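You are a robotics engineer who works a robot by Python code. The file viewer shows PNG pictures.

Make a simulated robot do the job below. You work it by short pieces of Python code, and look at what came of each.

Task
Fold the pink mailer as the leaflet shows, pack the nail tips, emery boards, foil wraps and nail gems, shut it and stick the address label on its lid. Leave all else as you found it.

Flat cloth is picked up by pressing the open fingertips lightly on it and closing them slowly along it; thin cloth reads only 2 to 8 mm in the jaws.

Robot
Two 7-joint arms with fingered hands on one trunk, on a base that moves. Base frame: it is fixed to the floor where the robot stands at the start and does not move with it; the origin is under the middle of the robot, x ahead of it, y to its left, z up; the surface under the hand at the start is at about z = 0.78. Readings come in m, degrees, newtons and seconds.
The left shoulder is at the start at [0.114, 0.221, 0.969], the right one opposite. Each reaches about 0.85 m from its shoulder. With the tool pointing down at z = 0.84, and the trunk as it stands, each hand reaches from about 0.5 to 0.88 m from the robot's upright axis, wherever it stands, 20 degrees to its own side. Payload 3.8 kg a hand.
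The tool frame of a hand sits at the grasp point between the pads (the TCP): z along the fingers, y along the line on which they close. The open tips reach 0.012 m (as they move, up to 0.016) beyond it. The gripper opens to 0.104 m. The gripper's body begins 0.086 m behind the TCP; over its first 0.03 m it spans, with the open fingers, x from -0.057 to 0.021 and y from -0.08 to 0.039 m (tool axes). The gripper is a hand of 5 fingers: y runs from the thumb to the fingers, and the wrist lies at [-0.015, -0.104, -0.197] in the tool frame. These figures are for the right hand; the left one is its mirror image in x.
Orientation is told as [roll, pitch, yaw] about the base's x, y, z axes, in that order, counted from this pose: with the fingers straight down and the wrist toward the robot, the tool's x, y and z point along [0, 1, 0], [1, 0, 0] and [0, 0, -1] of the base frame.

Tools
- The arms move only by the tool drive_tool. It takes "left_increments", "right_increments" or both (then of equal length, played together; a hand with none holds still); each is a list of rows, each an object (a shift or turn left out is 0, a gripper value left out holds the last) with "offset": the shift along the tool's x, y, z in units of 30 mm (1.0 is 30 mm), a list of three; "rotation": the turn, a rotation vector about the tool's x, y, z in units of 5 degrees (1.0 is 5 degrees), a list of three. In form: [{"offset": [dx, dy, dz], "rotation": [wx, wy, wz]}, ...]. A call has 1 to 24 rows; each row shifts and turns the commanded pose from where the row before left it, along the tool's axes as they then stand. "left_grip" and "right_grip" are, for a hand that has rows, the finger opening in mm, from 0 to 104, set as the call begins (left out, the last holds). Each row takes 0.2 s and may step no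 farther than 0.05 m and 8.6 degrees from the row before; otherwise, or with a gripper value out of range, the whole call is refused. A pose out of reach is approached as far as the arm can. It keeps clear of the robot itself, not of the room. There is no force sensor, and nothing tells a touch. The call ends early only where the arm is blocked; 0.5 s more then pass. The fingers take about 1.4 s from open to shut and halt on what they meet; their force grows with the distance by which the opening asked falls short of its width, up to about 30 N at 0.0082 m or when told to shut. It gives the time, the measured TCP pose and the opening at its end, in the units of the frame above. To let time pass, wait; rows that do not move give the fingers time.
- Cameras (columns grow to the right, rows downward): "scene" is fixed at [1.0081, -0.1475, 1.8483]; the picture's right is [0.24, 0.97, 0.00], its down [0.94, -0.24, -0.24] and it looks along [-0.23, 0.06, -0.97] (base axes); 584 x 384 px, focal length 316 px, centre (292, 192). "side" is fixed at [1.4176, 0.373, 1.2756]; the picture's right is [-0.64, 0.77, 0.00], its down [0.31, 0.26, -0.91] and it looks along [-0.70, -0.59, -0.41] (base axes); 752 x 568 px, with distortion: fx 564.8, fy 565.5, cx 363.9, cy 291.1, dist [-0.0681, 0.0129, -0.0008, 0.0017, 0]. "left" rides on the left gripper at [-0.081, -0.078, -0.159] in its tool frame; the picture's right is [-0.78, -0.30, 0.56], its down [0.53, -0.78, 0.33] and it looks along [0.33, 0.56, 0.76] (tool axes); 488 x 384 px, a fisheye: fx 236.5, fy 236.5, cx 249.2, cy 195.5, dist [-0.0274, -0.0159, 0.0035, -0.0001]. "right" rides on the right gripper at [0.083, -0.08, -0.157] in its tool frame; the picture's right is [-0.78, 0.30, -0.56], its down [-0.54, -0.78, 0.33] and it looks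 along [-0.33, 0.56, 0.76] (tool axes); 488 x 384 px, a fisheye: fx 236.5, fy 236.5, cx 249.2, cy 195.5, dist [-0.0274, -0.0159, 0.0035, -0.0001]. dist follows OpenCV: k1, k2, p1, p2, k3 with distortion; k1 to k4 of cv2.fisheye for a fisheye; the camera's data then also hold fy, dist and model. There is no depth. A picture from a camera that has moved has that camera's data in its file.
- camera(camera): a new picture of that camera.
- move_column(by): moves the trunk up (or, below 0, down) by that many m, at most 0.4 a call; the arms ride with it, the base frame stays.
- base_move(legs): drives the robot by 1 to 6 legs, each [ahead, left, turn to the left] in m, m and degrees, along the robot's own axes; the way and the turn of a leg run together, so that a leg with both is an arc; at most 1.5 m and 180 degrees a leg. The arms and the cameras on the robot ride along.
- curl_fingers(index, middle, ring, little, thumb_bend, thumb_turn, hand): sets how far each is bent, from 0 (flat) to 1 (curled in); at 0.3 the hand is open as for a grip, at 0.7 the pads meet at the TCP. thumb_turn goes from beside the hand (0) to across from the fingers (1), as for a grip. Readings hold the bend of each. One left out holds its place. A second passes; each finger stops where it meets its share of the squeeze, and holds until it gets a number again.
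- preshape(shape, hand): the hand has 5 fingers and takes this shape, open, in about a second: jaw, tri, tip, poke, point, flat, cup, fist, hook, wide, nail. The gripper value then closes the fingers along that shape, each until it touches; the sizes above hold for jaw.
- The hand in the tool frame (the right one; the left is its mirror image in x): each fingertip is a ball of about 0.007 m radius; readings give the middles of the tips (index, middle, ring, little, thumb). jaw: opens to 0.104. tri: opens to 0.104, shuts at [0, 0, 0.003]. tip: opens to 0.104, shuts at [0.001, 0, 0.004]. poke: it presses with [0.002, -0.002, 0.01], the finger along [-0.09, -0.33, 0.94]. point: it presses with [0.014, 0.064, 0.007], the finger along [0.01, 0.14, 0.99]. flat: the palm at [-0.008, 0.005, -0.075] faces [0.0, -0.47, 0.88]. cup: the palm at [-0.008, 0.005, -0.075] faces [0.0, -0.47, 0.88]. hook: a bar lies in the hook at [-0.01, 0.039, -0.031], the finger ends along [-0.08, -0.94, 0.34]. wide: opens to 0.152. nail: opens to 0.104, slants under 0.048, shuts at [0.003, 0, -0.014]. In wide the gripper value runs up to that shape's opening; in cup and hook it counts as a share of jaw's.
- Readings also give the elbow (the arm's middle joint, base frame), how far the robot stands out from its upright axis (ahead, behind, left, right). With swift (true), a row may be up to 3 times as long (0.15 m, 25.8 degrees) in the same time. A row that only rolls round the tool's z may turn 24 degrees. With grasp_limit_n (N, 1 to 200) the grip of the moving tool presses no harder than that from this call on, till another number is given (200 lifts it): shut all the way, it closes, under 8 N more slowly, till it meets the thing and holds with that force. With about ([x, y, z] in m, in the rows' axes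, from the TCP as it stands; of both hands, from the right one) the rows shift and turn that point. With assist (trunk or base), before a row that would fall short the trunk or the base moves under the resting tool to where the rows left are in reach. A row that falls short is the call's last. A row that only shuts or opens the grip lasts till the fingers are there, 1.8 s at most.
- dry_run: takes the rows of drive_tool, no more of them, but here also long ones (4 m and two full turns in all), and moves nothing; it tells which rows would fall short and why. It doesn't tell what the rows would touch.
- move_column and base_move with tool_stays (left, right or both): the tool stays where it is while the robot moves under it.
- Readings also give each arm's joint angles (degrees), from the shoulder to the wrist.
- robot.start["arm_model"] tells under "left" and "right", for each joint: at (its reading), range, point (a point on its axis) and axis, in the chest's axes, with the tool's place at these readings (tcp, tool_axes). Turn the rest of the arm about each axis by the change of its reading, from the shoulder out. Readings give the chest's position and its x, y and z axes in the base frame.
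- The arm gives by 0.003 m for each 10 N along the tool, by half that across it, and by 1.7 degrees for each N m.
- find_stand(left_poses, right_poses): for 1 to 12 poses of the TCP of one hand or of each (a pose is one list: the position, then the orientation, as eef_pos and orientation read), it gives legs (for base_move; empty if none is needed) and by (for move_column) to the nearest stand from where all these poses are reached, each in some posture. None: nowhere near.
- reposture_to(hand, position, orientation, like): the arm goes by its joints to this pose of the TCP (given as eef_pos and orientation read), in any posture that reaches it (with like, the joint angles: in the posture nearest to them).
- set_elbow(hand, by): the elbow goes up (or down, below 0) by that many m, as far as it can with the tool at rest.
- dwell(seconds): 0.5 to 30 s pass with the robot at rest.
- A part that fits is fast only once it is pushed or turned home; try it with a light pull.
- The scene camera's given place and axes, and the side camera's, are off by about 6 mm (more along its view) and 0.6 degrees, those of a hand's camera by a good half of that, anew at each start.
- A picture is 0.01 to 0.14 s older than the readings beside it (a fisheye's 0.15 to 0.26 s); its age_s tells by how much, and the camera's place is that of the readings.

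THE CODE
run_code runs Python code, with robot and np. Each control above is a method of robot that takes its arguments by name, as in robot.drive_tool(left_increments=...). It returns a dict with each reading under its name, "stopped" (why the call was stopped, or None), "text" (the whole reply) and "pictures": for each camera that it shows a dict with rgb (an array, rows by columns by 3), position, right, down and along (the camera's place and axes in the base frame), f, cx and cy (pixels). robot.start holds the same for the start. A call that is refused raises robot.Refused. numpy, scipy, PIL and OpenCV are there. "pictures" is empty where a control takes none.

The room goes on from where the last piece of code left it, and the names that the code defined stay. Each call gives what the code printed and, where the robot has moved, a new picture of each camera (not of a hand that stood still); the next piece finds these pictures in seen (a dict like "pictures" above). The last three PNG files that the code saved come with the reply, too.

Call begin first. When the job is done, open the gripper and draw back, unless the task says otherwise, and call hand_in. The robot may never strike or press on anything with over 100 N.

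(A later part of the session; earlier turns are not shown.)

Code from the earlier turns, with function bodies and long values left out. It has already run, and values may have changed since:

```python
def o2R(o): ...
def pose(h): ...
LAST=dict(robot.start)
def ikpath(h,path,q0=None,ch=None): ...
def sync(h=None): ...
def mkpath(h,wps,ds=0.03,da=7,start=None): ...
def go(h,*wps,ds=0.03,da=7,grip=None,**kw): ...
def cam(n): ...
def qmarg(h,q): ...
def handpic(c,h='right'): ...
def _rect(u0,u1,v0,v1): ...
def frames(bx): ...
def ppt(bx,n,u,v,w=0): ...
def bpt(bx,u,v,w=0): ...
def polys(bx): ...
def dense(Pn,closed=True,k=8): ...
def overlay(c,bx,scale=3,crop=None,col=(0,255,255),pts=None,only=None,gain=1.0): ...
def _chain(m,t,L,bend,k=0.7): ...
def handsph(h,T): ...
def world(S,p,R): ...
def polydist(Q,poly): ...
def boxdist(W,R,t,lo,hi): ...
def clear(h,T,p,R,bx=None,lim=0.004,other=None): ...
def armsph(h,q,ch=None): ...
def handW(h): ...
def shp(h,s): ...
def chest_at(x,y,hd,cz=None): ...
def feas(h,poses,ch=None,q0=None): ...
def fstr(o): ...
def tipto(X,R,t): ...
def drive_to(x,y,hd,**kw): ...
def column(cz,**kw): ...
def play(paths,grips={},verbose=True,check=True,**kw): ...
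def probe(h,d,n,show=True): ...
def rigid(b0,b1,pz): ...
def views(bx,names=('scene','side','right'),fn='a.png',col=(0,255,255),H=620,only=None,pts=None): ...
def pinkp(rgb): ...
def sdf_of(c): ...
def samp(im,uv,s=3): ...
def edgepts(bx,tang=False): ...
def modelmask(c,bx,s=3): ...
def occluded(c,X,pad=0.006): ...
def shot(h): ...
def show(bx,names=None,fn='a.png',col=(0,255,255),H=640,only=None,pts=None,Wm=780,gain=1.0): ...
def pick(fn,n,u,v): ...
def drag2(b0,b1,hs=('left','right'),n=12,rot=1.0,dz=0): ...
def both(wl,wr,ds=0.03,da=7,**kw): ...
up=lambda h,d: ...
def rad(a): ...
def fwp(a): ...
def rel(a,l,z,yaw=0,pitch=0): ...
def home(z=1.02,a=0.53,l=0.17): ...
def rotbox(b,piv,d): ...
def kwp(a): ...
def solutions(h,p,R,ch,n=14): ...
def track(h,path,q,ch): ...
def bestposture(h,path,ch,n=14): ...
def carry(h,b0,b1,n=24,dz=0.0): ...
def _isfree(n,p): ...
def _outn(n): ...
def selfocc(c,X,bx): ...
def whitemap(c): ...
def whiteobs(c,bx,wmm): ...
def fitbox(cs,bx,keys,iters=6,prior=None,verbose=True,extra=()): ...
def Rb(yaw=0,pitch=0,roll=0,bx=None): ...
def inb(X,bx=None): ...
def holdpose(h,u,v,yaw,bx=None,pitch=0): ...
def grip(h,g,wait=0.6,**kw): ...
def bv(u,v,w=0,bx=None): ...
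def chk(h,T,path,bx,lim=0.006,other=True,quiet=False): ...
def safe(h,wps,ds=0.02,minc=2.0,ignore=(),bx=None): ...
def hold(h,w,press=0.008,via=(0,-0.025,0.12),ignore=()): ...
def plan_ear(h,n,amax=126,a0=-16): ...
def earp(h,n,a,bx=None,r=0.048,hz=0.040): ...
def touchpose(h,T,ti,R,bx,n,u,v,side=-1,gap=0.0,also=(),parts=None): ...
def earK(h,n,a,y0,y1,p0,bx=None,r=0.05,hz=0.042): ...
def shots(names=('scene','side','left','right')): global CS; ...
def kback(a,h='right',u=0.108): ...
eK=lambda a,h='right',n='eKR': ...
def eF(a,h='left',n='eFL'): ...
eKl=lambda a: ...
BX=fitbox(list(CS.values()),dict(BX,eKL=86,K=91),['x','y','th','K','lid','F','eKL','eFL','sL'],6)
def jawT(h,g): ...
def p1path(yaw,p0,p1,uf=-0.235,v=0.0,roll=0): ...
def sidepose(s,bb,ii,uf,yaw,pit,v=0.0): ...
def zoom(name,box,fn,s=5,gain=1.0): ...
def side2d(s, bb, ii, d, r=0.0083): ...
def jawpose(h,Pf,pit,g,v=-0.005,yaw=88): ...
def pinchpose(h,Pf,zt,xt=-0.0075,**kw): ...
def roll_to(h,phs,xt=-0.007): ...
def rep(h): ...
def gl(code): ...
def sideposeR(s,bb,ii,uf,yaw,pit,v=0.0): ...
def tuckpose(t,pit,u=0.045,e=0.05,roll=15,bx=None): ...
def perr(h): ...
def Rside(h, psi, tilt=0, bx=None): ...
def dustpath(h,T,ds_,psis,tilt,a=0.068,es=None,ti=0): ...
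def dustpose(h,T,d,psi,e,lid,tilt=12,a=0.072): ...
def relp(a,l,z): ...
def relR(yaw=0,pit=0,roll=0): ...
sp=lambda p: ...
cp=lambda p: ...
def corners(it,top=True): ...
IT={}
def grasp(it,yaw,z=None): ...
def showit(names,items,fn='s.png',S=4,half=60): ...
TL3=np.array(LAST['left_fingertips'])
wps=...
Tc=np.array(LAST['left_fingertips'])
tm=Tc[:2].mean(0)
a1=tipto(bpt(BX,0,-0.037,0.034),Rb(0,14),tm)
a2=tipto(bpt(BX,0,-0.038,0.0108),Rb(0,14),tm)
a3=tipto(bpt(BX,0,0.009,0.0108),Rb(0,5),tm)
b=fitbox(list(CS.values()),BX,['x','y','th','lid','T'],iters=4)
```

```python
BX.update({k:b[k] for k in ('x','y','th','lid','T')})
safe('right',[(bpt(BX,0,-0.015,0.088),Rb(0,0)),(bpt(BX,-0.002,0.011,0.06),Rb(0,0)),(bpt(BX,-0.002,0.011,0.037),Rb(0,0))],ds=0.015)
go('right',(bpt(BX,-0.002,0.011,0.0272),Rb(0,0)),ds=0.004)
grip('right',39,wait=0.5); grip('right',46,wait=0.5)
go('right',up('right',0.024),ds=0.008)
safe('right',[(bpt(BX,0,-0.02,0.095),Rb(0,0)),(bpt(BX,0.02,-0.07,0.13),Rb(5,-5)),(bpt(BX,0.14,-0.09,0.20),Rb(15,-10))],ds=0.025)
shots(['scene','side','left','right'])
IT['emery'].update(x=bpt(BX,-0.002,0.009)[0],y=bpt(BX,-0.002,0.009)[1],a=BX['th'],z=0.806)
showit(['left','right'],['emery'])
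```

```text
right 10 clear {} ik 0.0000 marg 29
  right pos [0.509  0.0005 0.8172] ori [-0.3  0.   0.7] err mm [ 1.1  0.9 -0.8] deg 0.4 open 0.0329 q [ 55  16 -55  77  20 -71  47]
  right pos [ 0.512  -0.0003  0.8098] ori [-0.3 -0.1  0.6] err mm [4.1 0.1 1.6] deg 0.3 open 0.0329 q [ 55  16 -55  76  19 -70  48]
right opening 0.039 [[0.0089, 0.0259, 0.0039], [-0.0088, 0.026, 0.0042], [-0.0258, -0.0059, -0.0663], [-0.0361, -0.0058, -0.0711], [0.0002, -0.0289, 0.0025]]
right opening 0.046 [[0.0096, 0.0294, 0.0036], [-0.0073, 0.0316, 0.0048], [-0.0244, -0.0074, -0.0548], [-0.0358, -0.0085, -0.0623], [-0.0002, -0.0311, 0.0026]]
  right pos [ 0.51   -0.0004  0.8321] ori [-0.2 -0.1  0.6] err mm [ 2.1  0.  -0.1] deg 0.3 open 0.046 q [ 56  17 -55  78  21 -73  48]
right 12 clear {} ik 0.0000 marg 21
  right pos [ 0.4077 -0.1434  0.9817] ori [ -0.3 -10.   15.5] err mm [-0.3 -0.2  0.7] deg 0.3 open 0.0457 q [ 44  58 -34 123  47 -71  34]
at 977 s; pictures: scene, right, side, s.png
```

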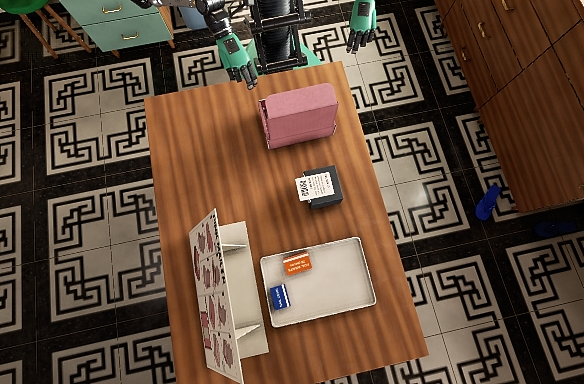

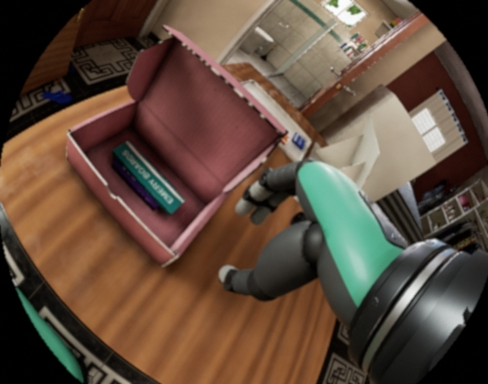

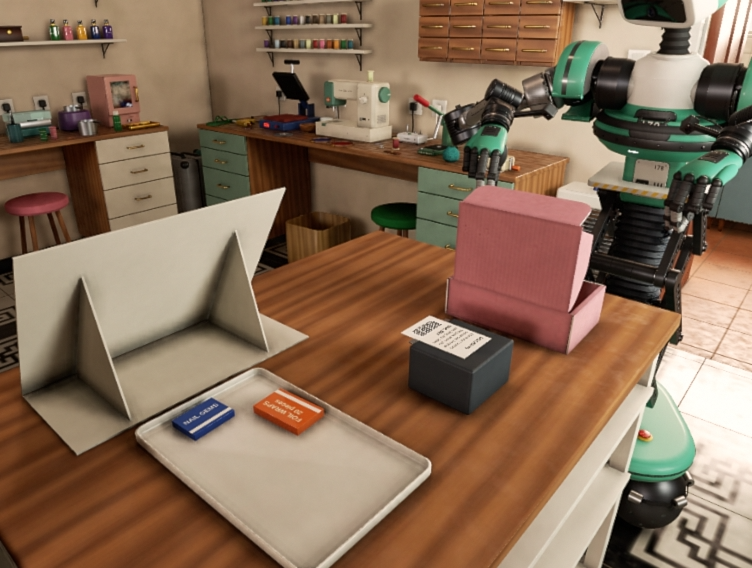

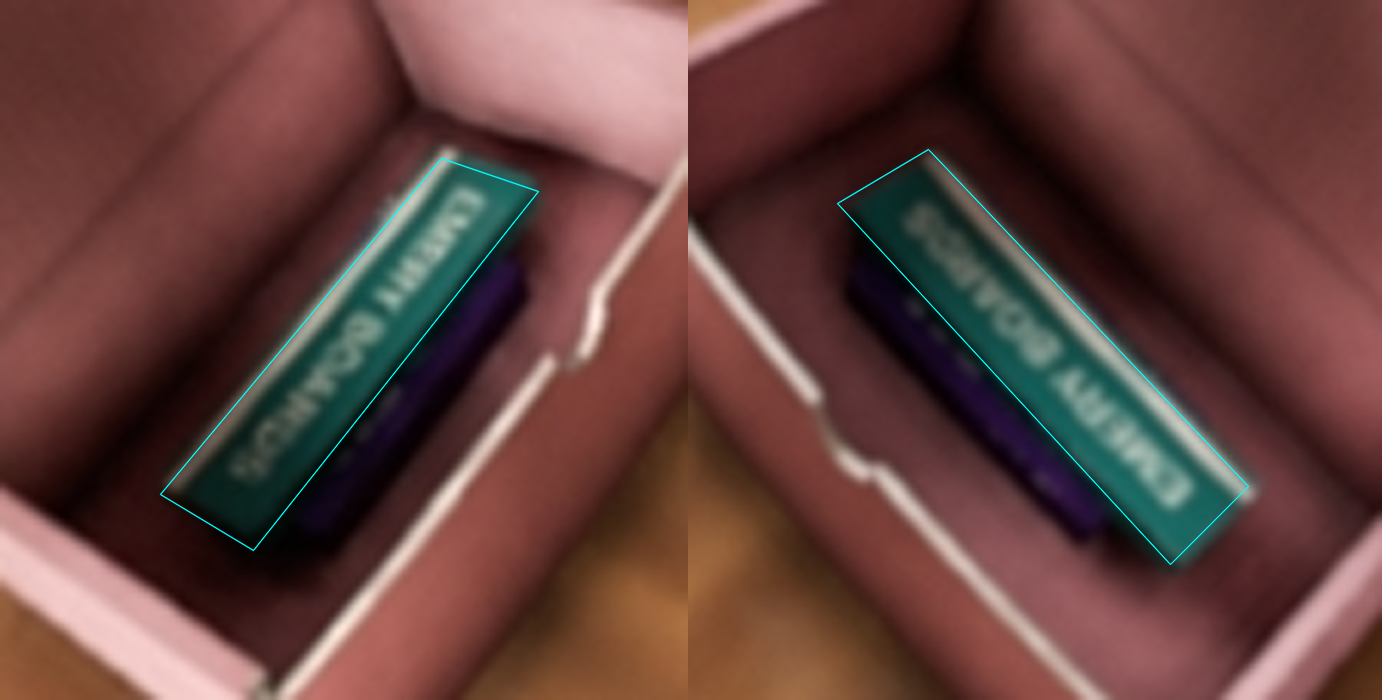

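```python
safe('right',[(relp(0.55,-0.19,1.10),relR(15,-15))],ds=0.03)
safe('left',[(relp(0.55,0.19,1.10),relR(-15,-15))],ds=0.03)
gF=grasp(IT['foil'],IT['foil']['a']-180); gG=grasp(IT['gems'],IT['gems']['a']-180)
for (x_,y_,hd) in ((1.05,0.555,-100),(1.08,0.56,-105),(1.1,0.565,-110),(1.15,0.57,-115)):
  for cz in (1.03,0.97):
    ch=chest_at(x_,y_,hd,cz); s=''
    for h,g in (('right',gF),('left',gG)):
        o=feas(h,[(g[0]+[0,0,0.07],g[1]),g],ch=ch,q0=np.radians(LAST[h+'_joint angles'])); s+=' | %.3f m%d q=%s'%(max(e for q,e in o),min(qmarg('left',q) for q,e in o),np.round(np.degrees(o[-1][0])).astype(int))
    print(x_,y_,hd,cz,s)
drive_to(-0.16,0.42,0); drive_to(0.10,0.70,-45); drive_to(0.62,0.66,-90); drive_to(1.05,0.62,-95); sync()
```

```text
right 5 clear {} ik 0.0000 marg 22
  right pos [ 0.4432 -0.1452  1.1003] ori [  0.  -14.8  14.9] err mm [1.6 0.7 0.3] deg 0.2 open 0.0457 q [ 62  51 -32 116  53 -81  29]
left 5 clear {} ik 0.0000 marg 16
  left pos [0.4432 0.2338 1.0998] ori [  0.  -14.6 -15.2] err mm [ 1.  -0.3 -0.2] deg 0.4 open 0.0032 q [ 61  49 -30 116  52 -82  28]
1.05 0.555 -100 1.03  | 0.000 m32 q=[ 94  10 -75  73  47 -72  47] | 0.005 m10 q=[101   9 -49  12  86 -82 -78]
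1.05 0.555 -100 0.97  | 0.000 m31 q=[107  13 -76  79  54 -77  51] | 0.000 m22 q=[105  21 -54  38  92 -86 -62]
1.08 0.56 -105 1.03  | 0.000 m26 q=[ 95   5 -74  66  49 -69  41] | 0.000 m23 q=[ 96  18 -49  27  86 -82 -69]
1.08 0.56 -105 0.97  | 0.000 m28 q=[108   8 -77  73  56 -74  45] | 0.000 m23 q=[102  27 -52  45  91 -86 -57]
1.1 0.565 -110 1.03  | 0.000 m19 q=[ 97  -2 -76  57  53 -64  36] | 0.000 m27 q=[ 92  27 -48  37  87 -81 -64]
1.1 0.565 -110 0.97  | 0.000 m21 q=[109   1 -77  65  58 -71  40] | 0.000 m23 q=[100  34 -51  51  91 -85 -54]
1.15 0.57 -115 1.03  | 0.000 m14 q=[ 98  -7 -75  47  57 -61  26] | 0.000 m29 q=[ 91  29 -47  40  86 -80 -60]
1.15 0.57 -115 0.97  | 0.000 m17 q=[109  -3 -76  57  60 -67  31] | 0.000 m24 q=[ 99  36 -50  52  90 -83 -51]
base [-0.1692, 0.4116, 0.2] None
base [0.0997, 0.7097, -44.9] None
base [0.6219, 0.6596, -90.8] None
base [1.0413, 0.6158, -95.2] None
at 997 s; pictures: scene, right, left, side
```

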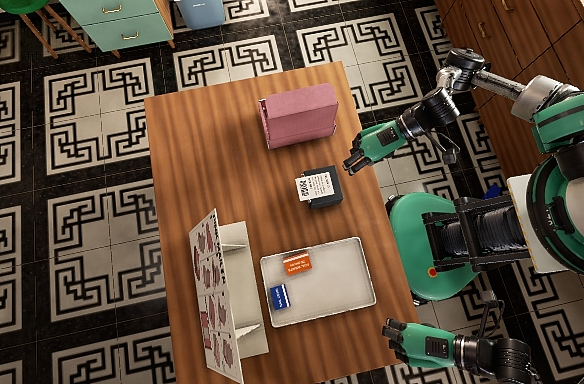

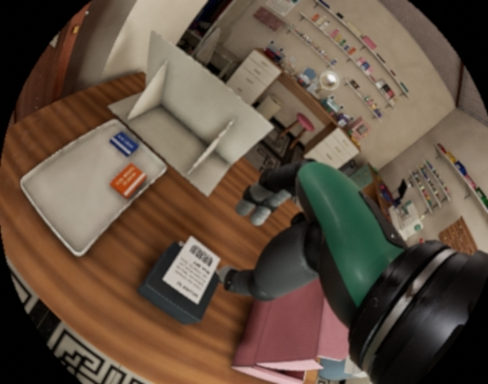

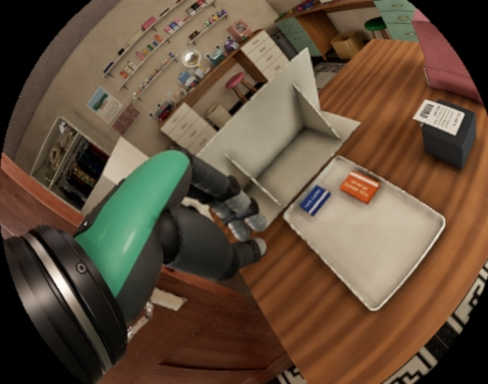

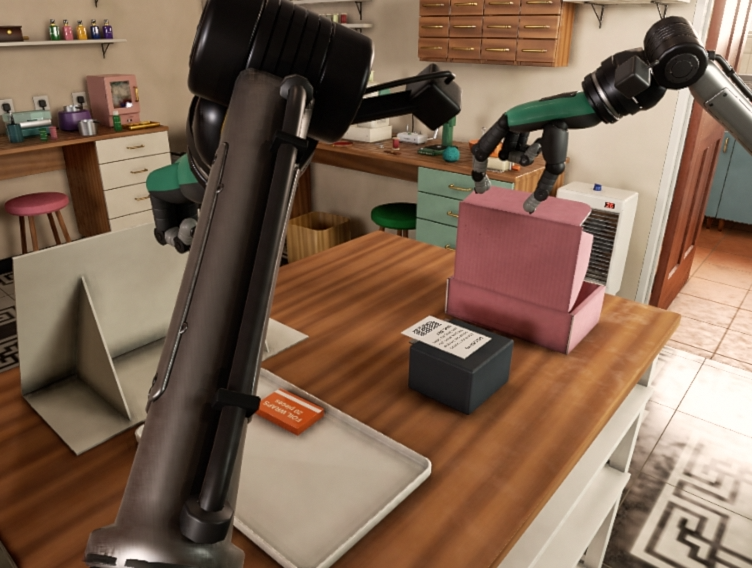

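```python
drive_to(1.06,0.563,-100); sync()
column(1.07,tool_stays='both'); sync()
grip('right',100,wait=0.8); grip('left',86,wait=1.0)
gF=grasp(IT['foil'],IT['foil']['a']-180,0.7945)
safe('right',[(np.array([0.93,-0.02,0.98]),o2R([0,-8,-85])),(gF[0]+[0,0,0.06],gF[1])],ds=0.025)
print(LAST['right_elbow'])
shots(['scene','side','left','right'])
showit(['right','left'],['foil','gems'])
```

```text
base [1.0636, 0.5633, -99.8] None
chest [1.0582, 0.5261, 1.066] None
right opening 0.0977 [[0.0098, 0.0534, 0.0048], [-0.0076, 0.0568, 0.0039], [-0.0244, -0.0074, -0.0548], [-0.0358, -0.0085, -0.0623], [0.0003, -0.0569, 0.0016]]
left opening 0.0877 [[-0.0094, 0.0497, 0.0043], [0.0087, 0.0509, 0.0043], [0.0253, -0.0074, -0.0559], [0.0363, -0.0082, -0.0621], [0.0009, -0.0509, 0.0034]]
right 16 clear {} ik 0.0000 marg 25
  right pos [ 0.9946 -0.1173  0.8545] ori [  0.1   0.1 -85.3] err mm [ 0.7 -0.4  0. ] deg 0.2 open 0.0977 q [ 85   4 -58  65  37 -76  34]
[0.7852, 0.2451, 0.9717]
at 1009 s; pictures: scene, right, left, side, s.png
```

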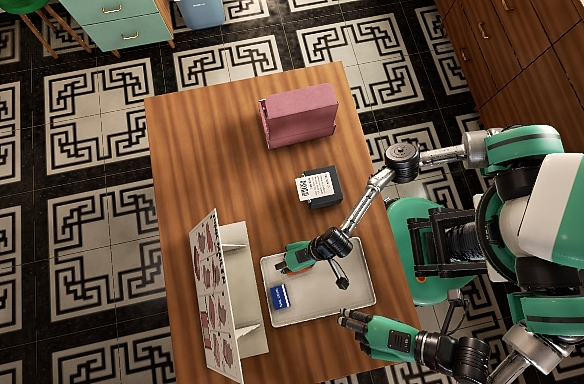

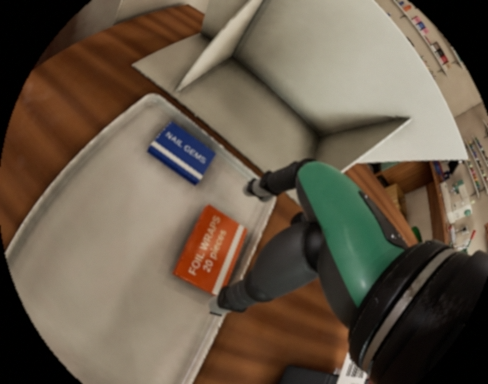

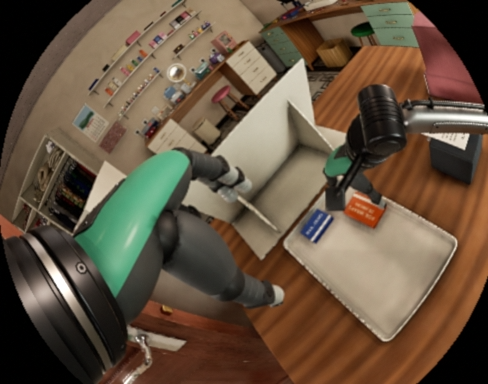

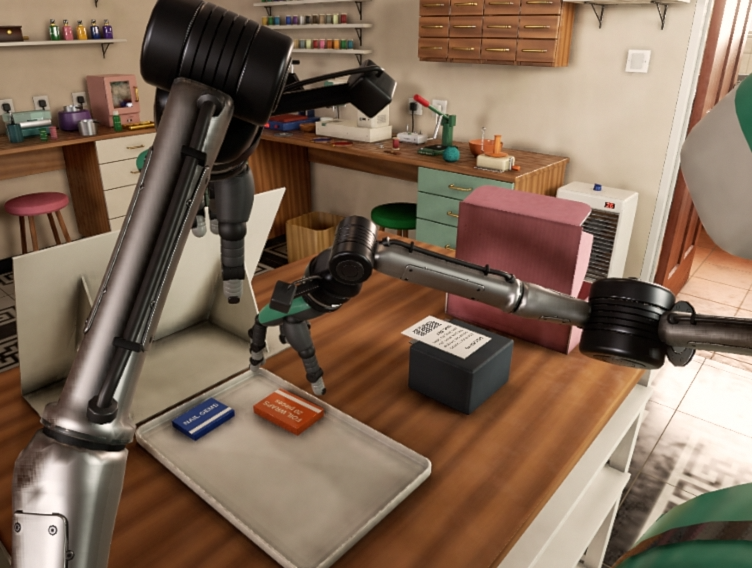

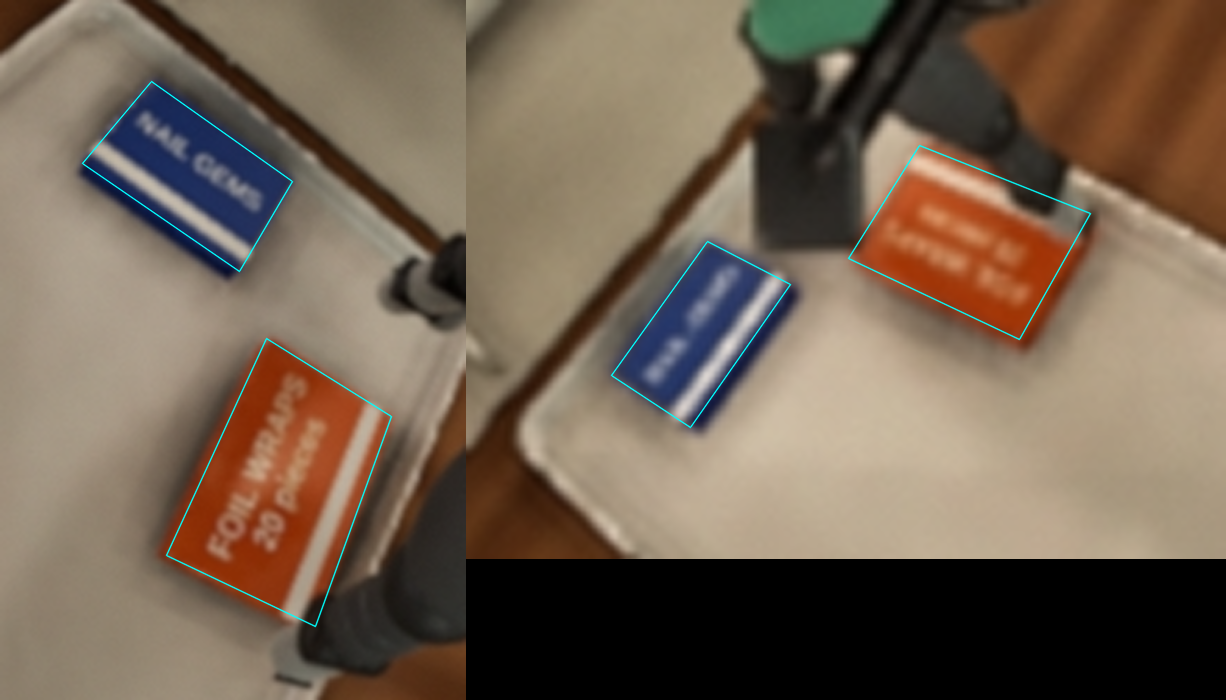

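```python
gF=(gF[0]+[0.0,0.001,0],gF[1])
go('right',(gF[0]+[0,0,0.02],gF[1]),ds=0.012); go('right',gF,ds=0.004)
grip('right',0,wait=0.8,grasp_limit_n=10)
go('right',up('right',0.03),ds=0.006); print(LAST['right_opening'])
shots(['side','right']); showit(['right','side'],['foil'])
if LAST['right_opening']>0.07:
    go('right',up('right',0.06),(relp(0.56,-0.16,1.02),relR(15,-5)),ds=0.02); print(LAST['right_elbow'])
```

```text
right pos [ 0.9951 -0.1165  0.8142] ori [  0.    0.1 -85.3] err mm [ 1.2 -0.6 -0.3] deg 0.1 open 0.0977 q [ 82   5 -59  65  35 -73  35]
  right pos [ 0.9957 -0.1161  0.7958] ori [  0.1  -0.3 -85.4] err mm [ 1.8 -0.2  1.3] deg 0.3 open 0.0975 q [ 80   5 -60  64  34 -71  36]
right opening 0.0844 [[0.0092, 0.0479, 0.0046], [-0.0092, 0.0478, 0.004], [-0.0244, -0.0074, -0.0548], [-0.0358, -0.0085, -0.0623], [-0.0003, -0.0502, 0.0033]]
  right pos [ 0.9938 -0.1157  0.823 ] ori [  0.    0.  -85.3] err mm [-0.1  0.2 -1.5] deg 0.1 open 0.0825 q [ 83   5 -59  65  36 -74  36]
0.0825
  right pos [0.8115 0.0387 1.0207] ori [ -0.1  -4.8 -84.8] err mm [ 1.  -0.1  0.7] deg 0.2 open 0.0825 q [ 82  42 -36 111  58 -99  32]
[0.6173, 0.3368, 0.9906]
at 1019 s; pictures: scene, right, side, s.png
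```

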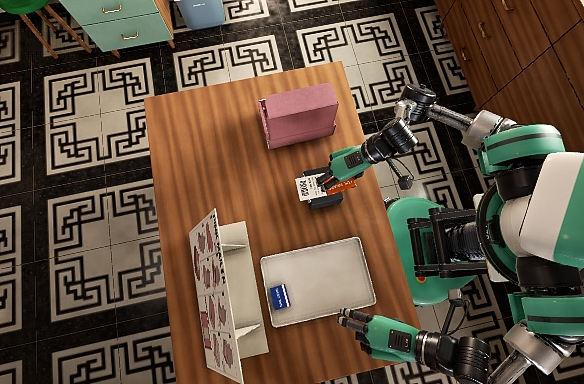

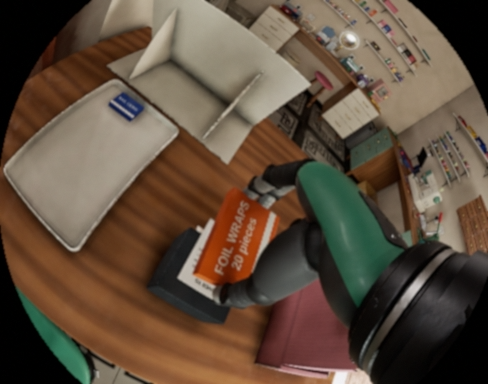

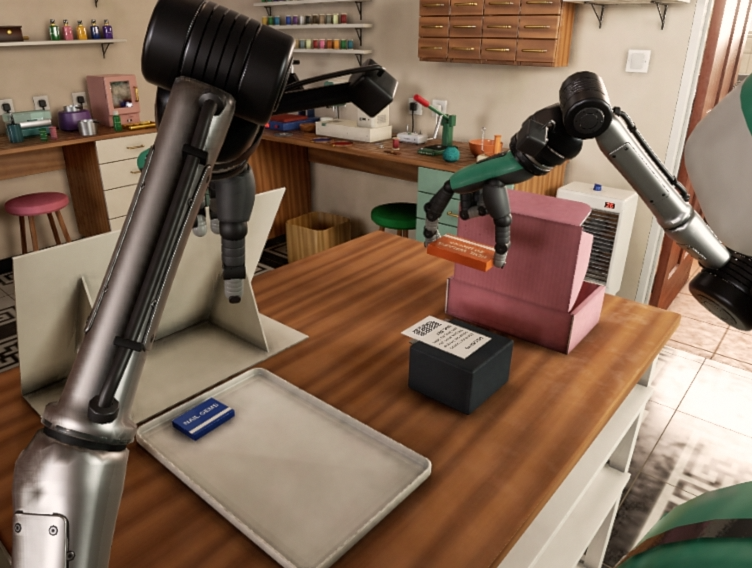

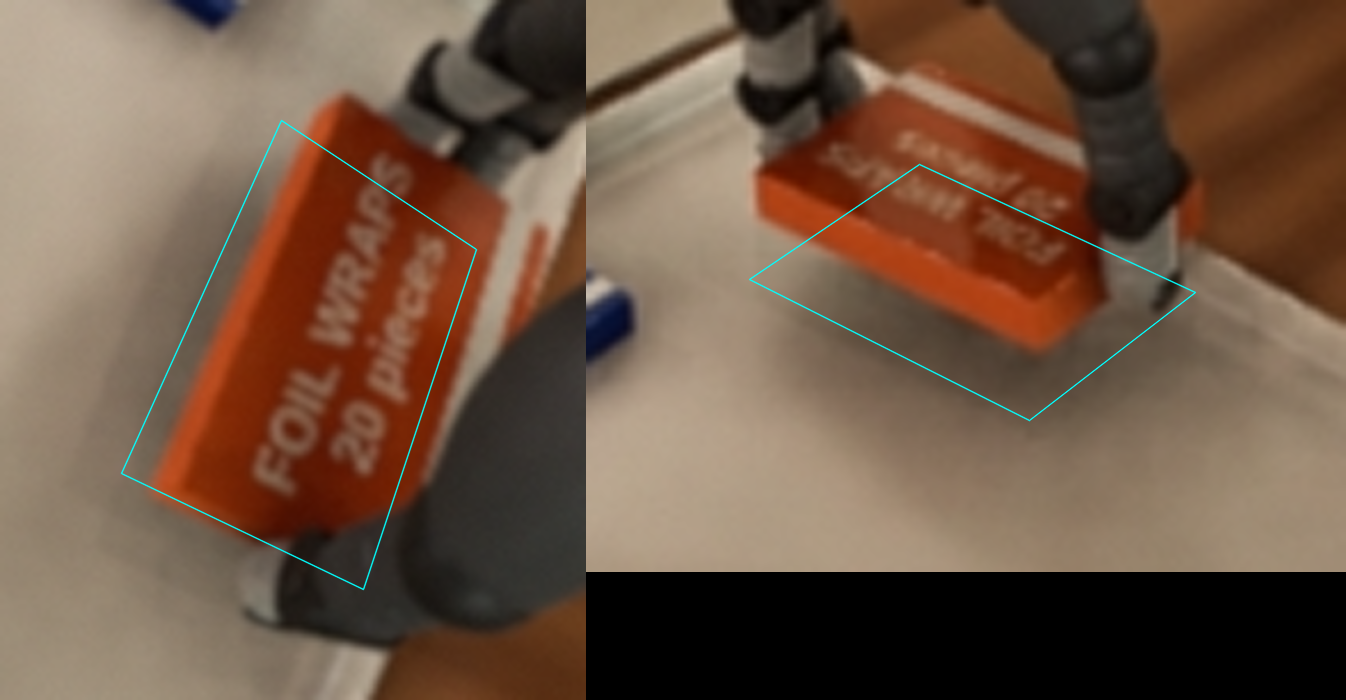

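```python
drive_to(1.09,0.563,-107,tool_stays='both'); sync()
column(1.0,tool_stays='both'); sync()
print(LAST['left_elbow'],LAST['right_elbow'])
gG=grasp(IT['gems'],IT['gems']['a']-180,0.7943)
wps=[(np.array([1.12,-0.06,0.97]),o2R([0,-8,-145])),(gG[0]+[0,0.04,0.07],gG[1]),(gG[0]+[0,0,0.04],gG[1])]
pth=mkpath('left',wps+[gG],0.025); chk('left',LAST['left_fingertips'],pth,BX,0.06)
o=ikpath('left',pth[::2]+pth[-1:]); print([np.round(np.degrees(q)).astype(int).tolist() for q,_,_ in o])
```

```text
base [1.093, 0.5687, -107.1] None
chest [1.07, 0.4968, 0.9892] None
[1.3923, 0.126, 0.9762] [0.6447, 0.3136, 0.9518]
left 16 clear {'table': ('index3', 3.0, 15), 'tray': ('index3', -1.0, 15), 'leaflet': ('wrist', 50.9, 13), 'leafbase': ('ring1', 45.4, 15)} ik 0.0000 marg 18
[[111, 57, -39, 111, 76, -97, 32], [109, 62, -45, 109, 83, -86, 22], [105, 62, -49, 106, 89, -80, 10], [103, 58, -52, 98, 93, -77, -5], [103, 51, -56, 85, 96, -79, -21], [104, 42, -59, 68, 99, -82, -39], [105, 32, -60, 49, 98, -85, -53], [104, 27, -59, 38, 97, -83, -61], [102, 27, -58, 38, 95, -82, -61]]
at 1024 s; pictures: scene, side
```

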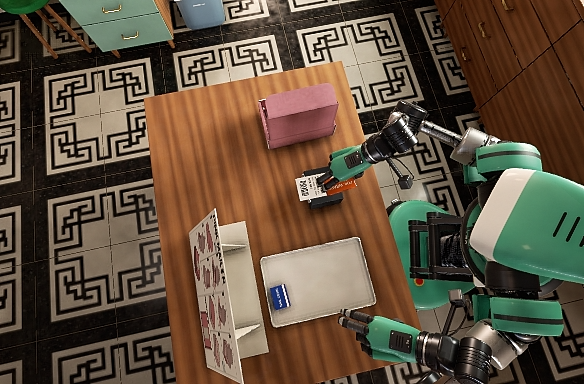

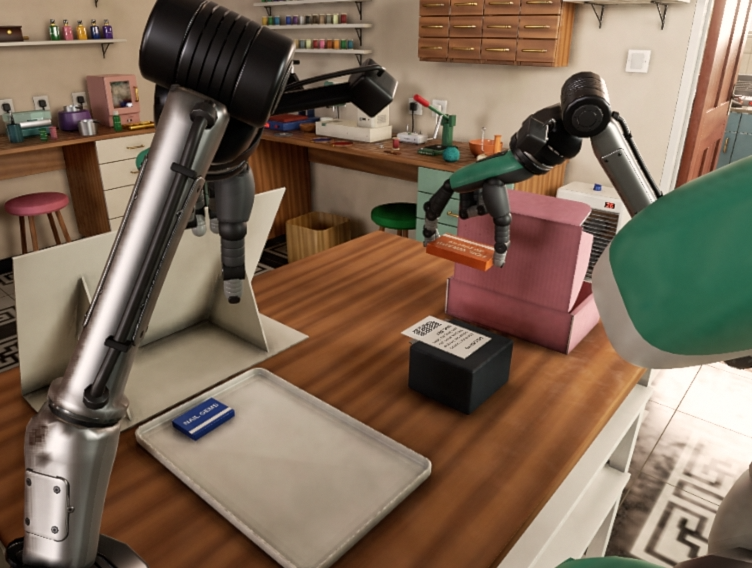

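```python
go('left',*wps,ds=0.02); print(LAST['left_elbow'])
shots(['scene','side','left','right'])
showit(['left','right'],['gems'])
```

```text
left pos [ 1.0809 -0.1939  0.8345] ori [   0.     0.  -175.6] err mm [-0.7  1.1  0.2] deg 0.4 open 0.0877 q [100  23 -38  39  78 -91 -58]
[1.2811, 0.1028, 0.9443]
at 1029 s; pictures: scene, left, side, s.png
```

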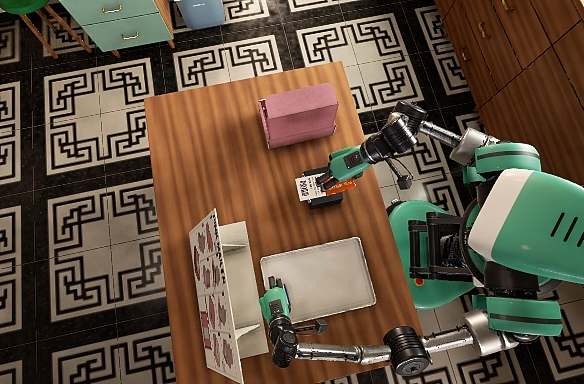

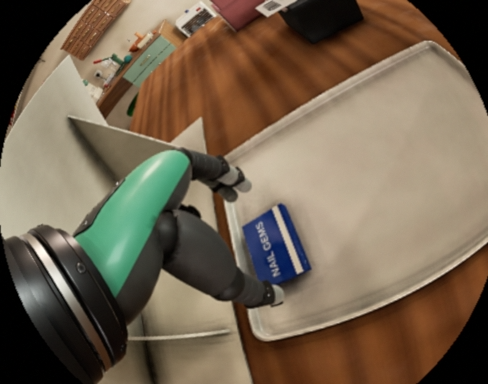

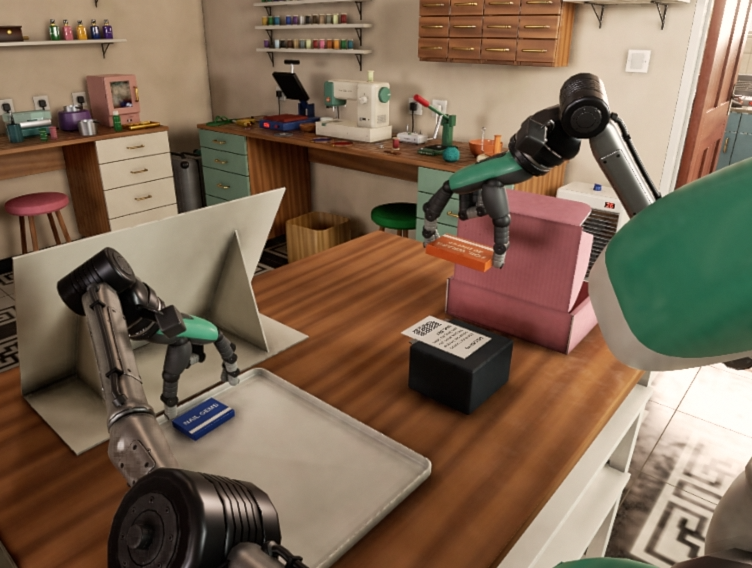

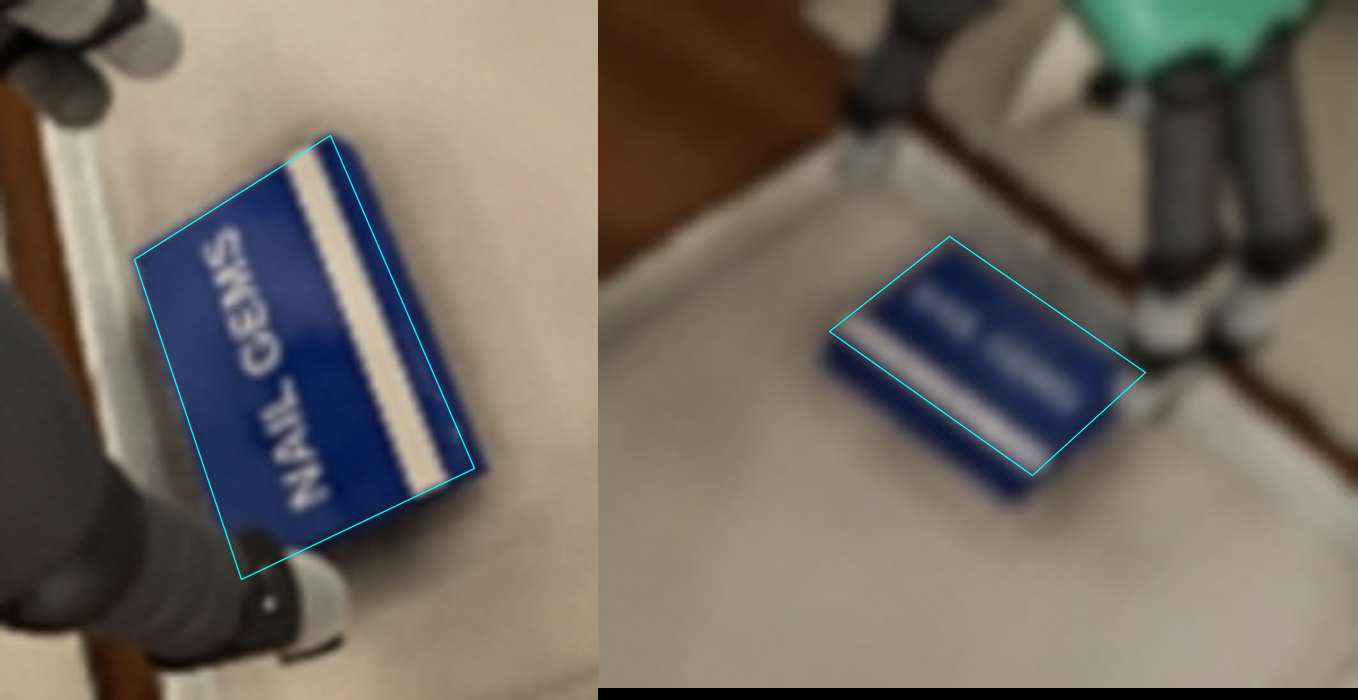

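```python
go('left',(gG[0]+[0,0,0.015],gG[1]),ds=0.01); go('left',gG,ds=0.004)
grip('left',0,wait=0.8,grasp_limit_n=10)
go('left',up('left',0.03),ds=0.006); print(LAST['left_opening'])
shots(['side','left']); showit(['left','side'],['gems'])
```

```text
left pos [ 1.0813 -0.1934  0.8086] ori [   0.     0.  -175.6] err mm [-0.3  1.6 -0.7] deg 0.4 open 0.0877 q [ 97  23 -38  41  78 -89 -59]
  left pos [ 1.0812 -0.1933  0.7956] ori [   0.2   -0.4 -175.4] err mm [-0.4  1.7  1.3] deg 0.7 open 0.0872 q [ 96  24 -38  42  78 -88 -60]
left opening 0.067 [[-0.0089, 0.0403, 0.004], [0.0088, 0.0407, 0.0032], [0.0252, -0.0068, -0.0563], [0.0358, -0.0076, -0.0626], [0.0003, -0.0413, 0.0026]]
  left pos [ 1.0817 -0.1938  0.8242] ori [   0.    0. -176.] err mm [ 0.1  1.2 -0.1] deg 0.0 open 0.065 q [ 99  22 -38  39  77 -91 -60]
0.065
at 1035 s; pictures: scene, left, side, s.png
```

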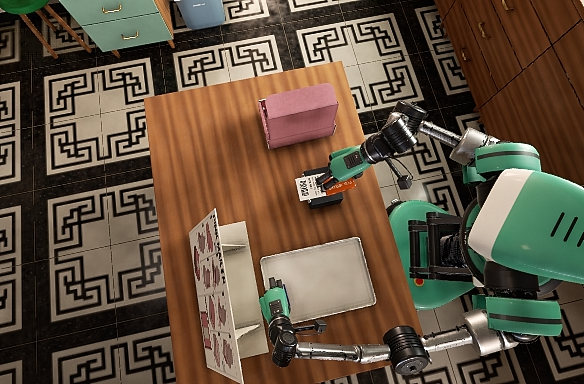

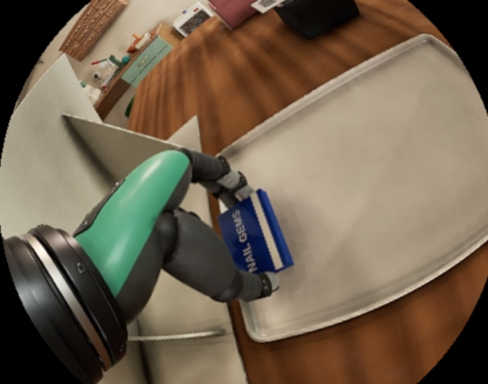

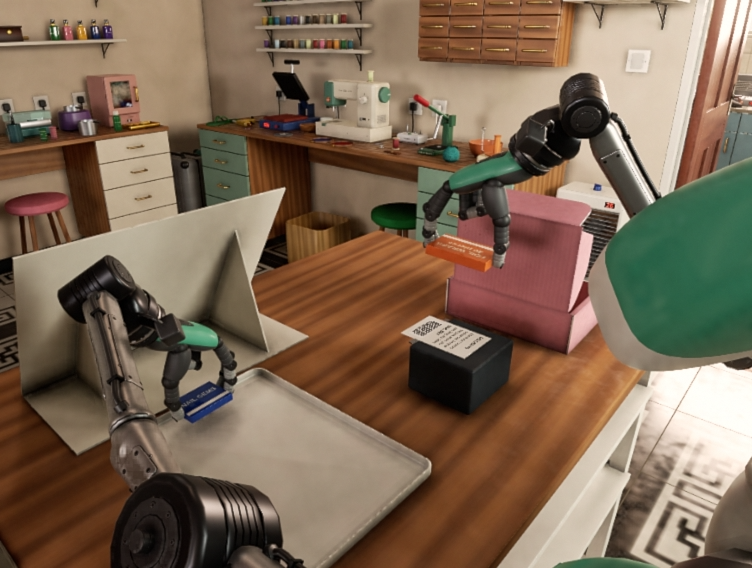

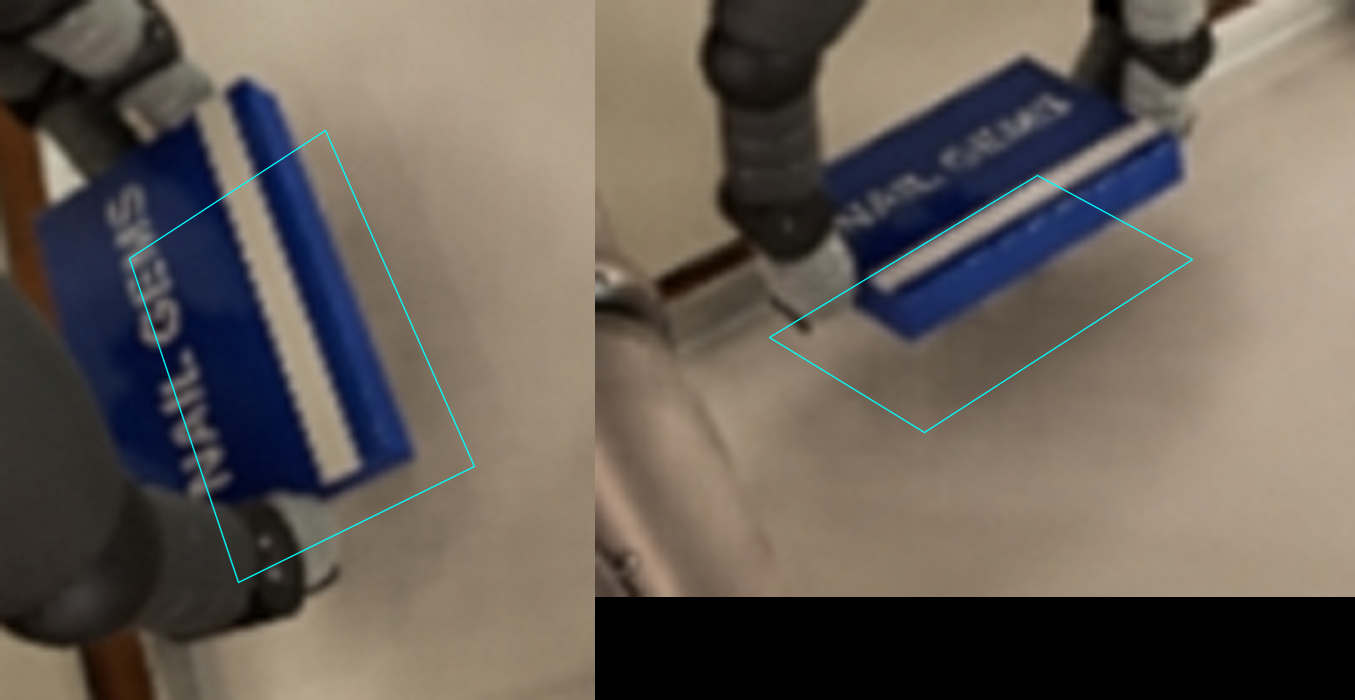

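```python
go('left',(gG[0]+[0,0.05,0.08],gG[1]),(np.array([1.12,-0.06,0.94]),o2R([0,-5,-145])),(relp(0.57,0.20,0.95),relR(-15,-5)),ds=0.02)
go('right',(relp(0.57,-0.18,0.96),relR(15,-5)),ds=0.02)
column(1.17); sync(); print(pose('left')[0],pose('right')[0],LAST['left_elbow'],LAST['right_elbow'])
drive_to(1.0,0.66,-92); drive_to(0.62,0.66,-90); drive_to(0.10,0.70,-45); drive_to(-0.17,0.42,0); drive_to(-0.11,0.03,0); sync()
print(LAST['left_opening'],LAST['right_opening'])
shots(['scene','side','left','right'])
b=fitbox(list(CS.values()),BX,['x','y','th','lid','T'],iters=6)
show(b,['left','right'],'s0.png',only=['lid','T','K','dR','dL','F','base'])
showit(['left','right'],['emery'])
TR3=np.array(LAST['right_fingertips']); TL3=np.array(LAST['left_fingertips'])
for h,T_,u in (('right',TR3,-0.028),('left',TL3,0.034)):
    Ro=T_.copy(); Ro[:2,1]+=0.004; Ro[4,1]-=0.004
    for yaw in (0,20,40,60):
        for v in (0.0,0.008):
            print(h,yaw,v,clear(h,handsph(h,Ro),bpt(b,u,v,0.037),Rb(yaw*(1 if h=='right' else -1),0,bx=b),bx=b,lim=0.012))
```

```text
left pos [ 1.1166 -0.0337  0.9495] ori [  -0.3   -5.2 -121.6] err mm [ 0.   1.2 -0.5] deg 0.6 open 0.065 q [ 87  50 -30 116  65 -98  31]
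  right pos [0.7538 0.0763 0.9588] ori [  0.3  -4.8 -92. ] err mm [ 0.4 -0.5 -1.2] deg 0.4 open 0.0823 q [  90   46  -32  115   63 -101   33]
chest [1.0921, 0.5659, 1.187] None
[ 1.1149 -0.0353  1.1297] [0.7519 0.075  1.1376] [1.3989, 0.2008, 1.1024] [0.6428, 0.4245, 1.1056]
base [1.0008, 0.6589, -92.0] None
base [0.6233, 0.663, -90.1] None
base [0.0953, 0.6971, -44.5] None
base [-0.1685, 0.4264, 0.1] None
base [-0.1114, 0.0255, -0.2] None
0.0639 0.0821
fit x=0.4980 y=-0.0029 th=-89.3(0) lid=5.7(0) T=68.3(1) | n [217, 171, 295, 256] [0, 0, 27, 18] med 0.75
right 0 0.0 {'K': ('middle2', 10.1), 'lid': ('middle1', 11.2)}
right 0 0.008 {'K': ('middle2', 2.2), 'lid': ('middle1', 3.2)}
right 20 0.0 {'K': ('middle2', 10.5), 'lid': ('middle1', 11.3)}
right 20 0.008 {'K': ('middle2', 2.5), 'lid': ('middle1', 3.3)}
right 40 0.0 {}
right 40 0.008 {'K': ('middle2', 10.0), 'lid': ('middle1', 10.8)}
right 60 0.0 {'T': ('wrist', 3.2)}
right 60 0.008 {'T': ('wrist', -4.4)}
left 0 0.0 {}
left 0 0.008 {'K': ('middle1', 5.5), 'lid': ('middle1', 5.3)}
left 20 0.0 {}
left 20 0.008 {'K': ('middle1', 5.5), 'lid': ('middle1', 5.3)}
left 40 0.0 {}
left 40 0.008 {}
left 60 0.0 {'T': ('wrist', 3.2)}
left 60 0.008 {'T': ('wrist', -4.4)}
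at 1062 s; pictures: scene, right, left, side, s0.png, s.png
```

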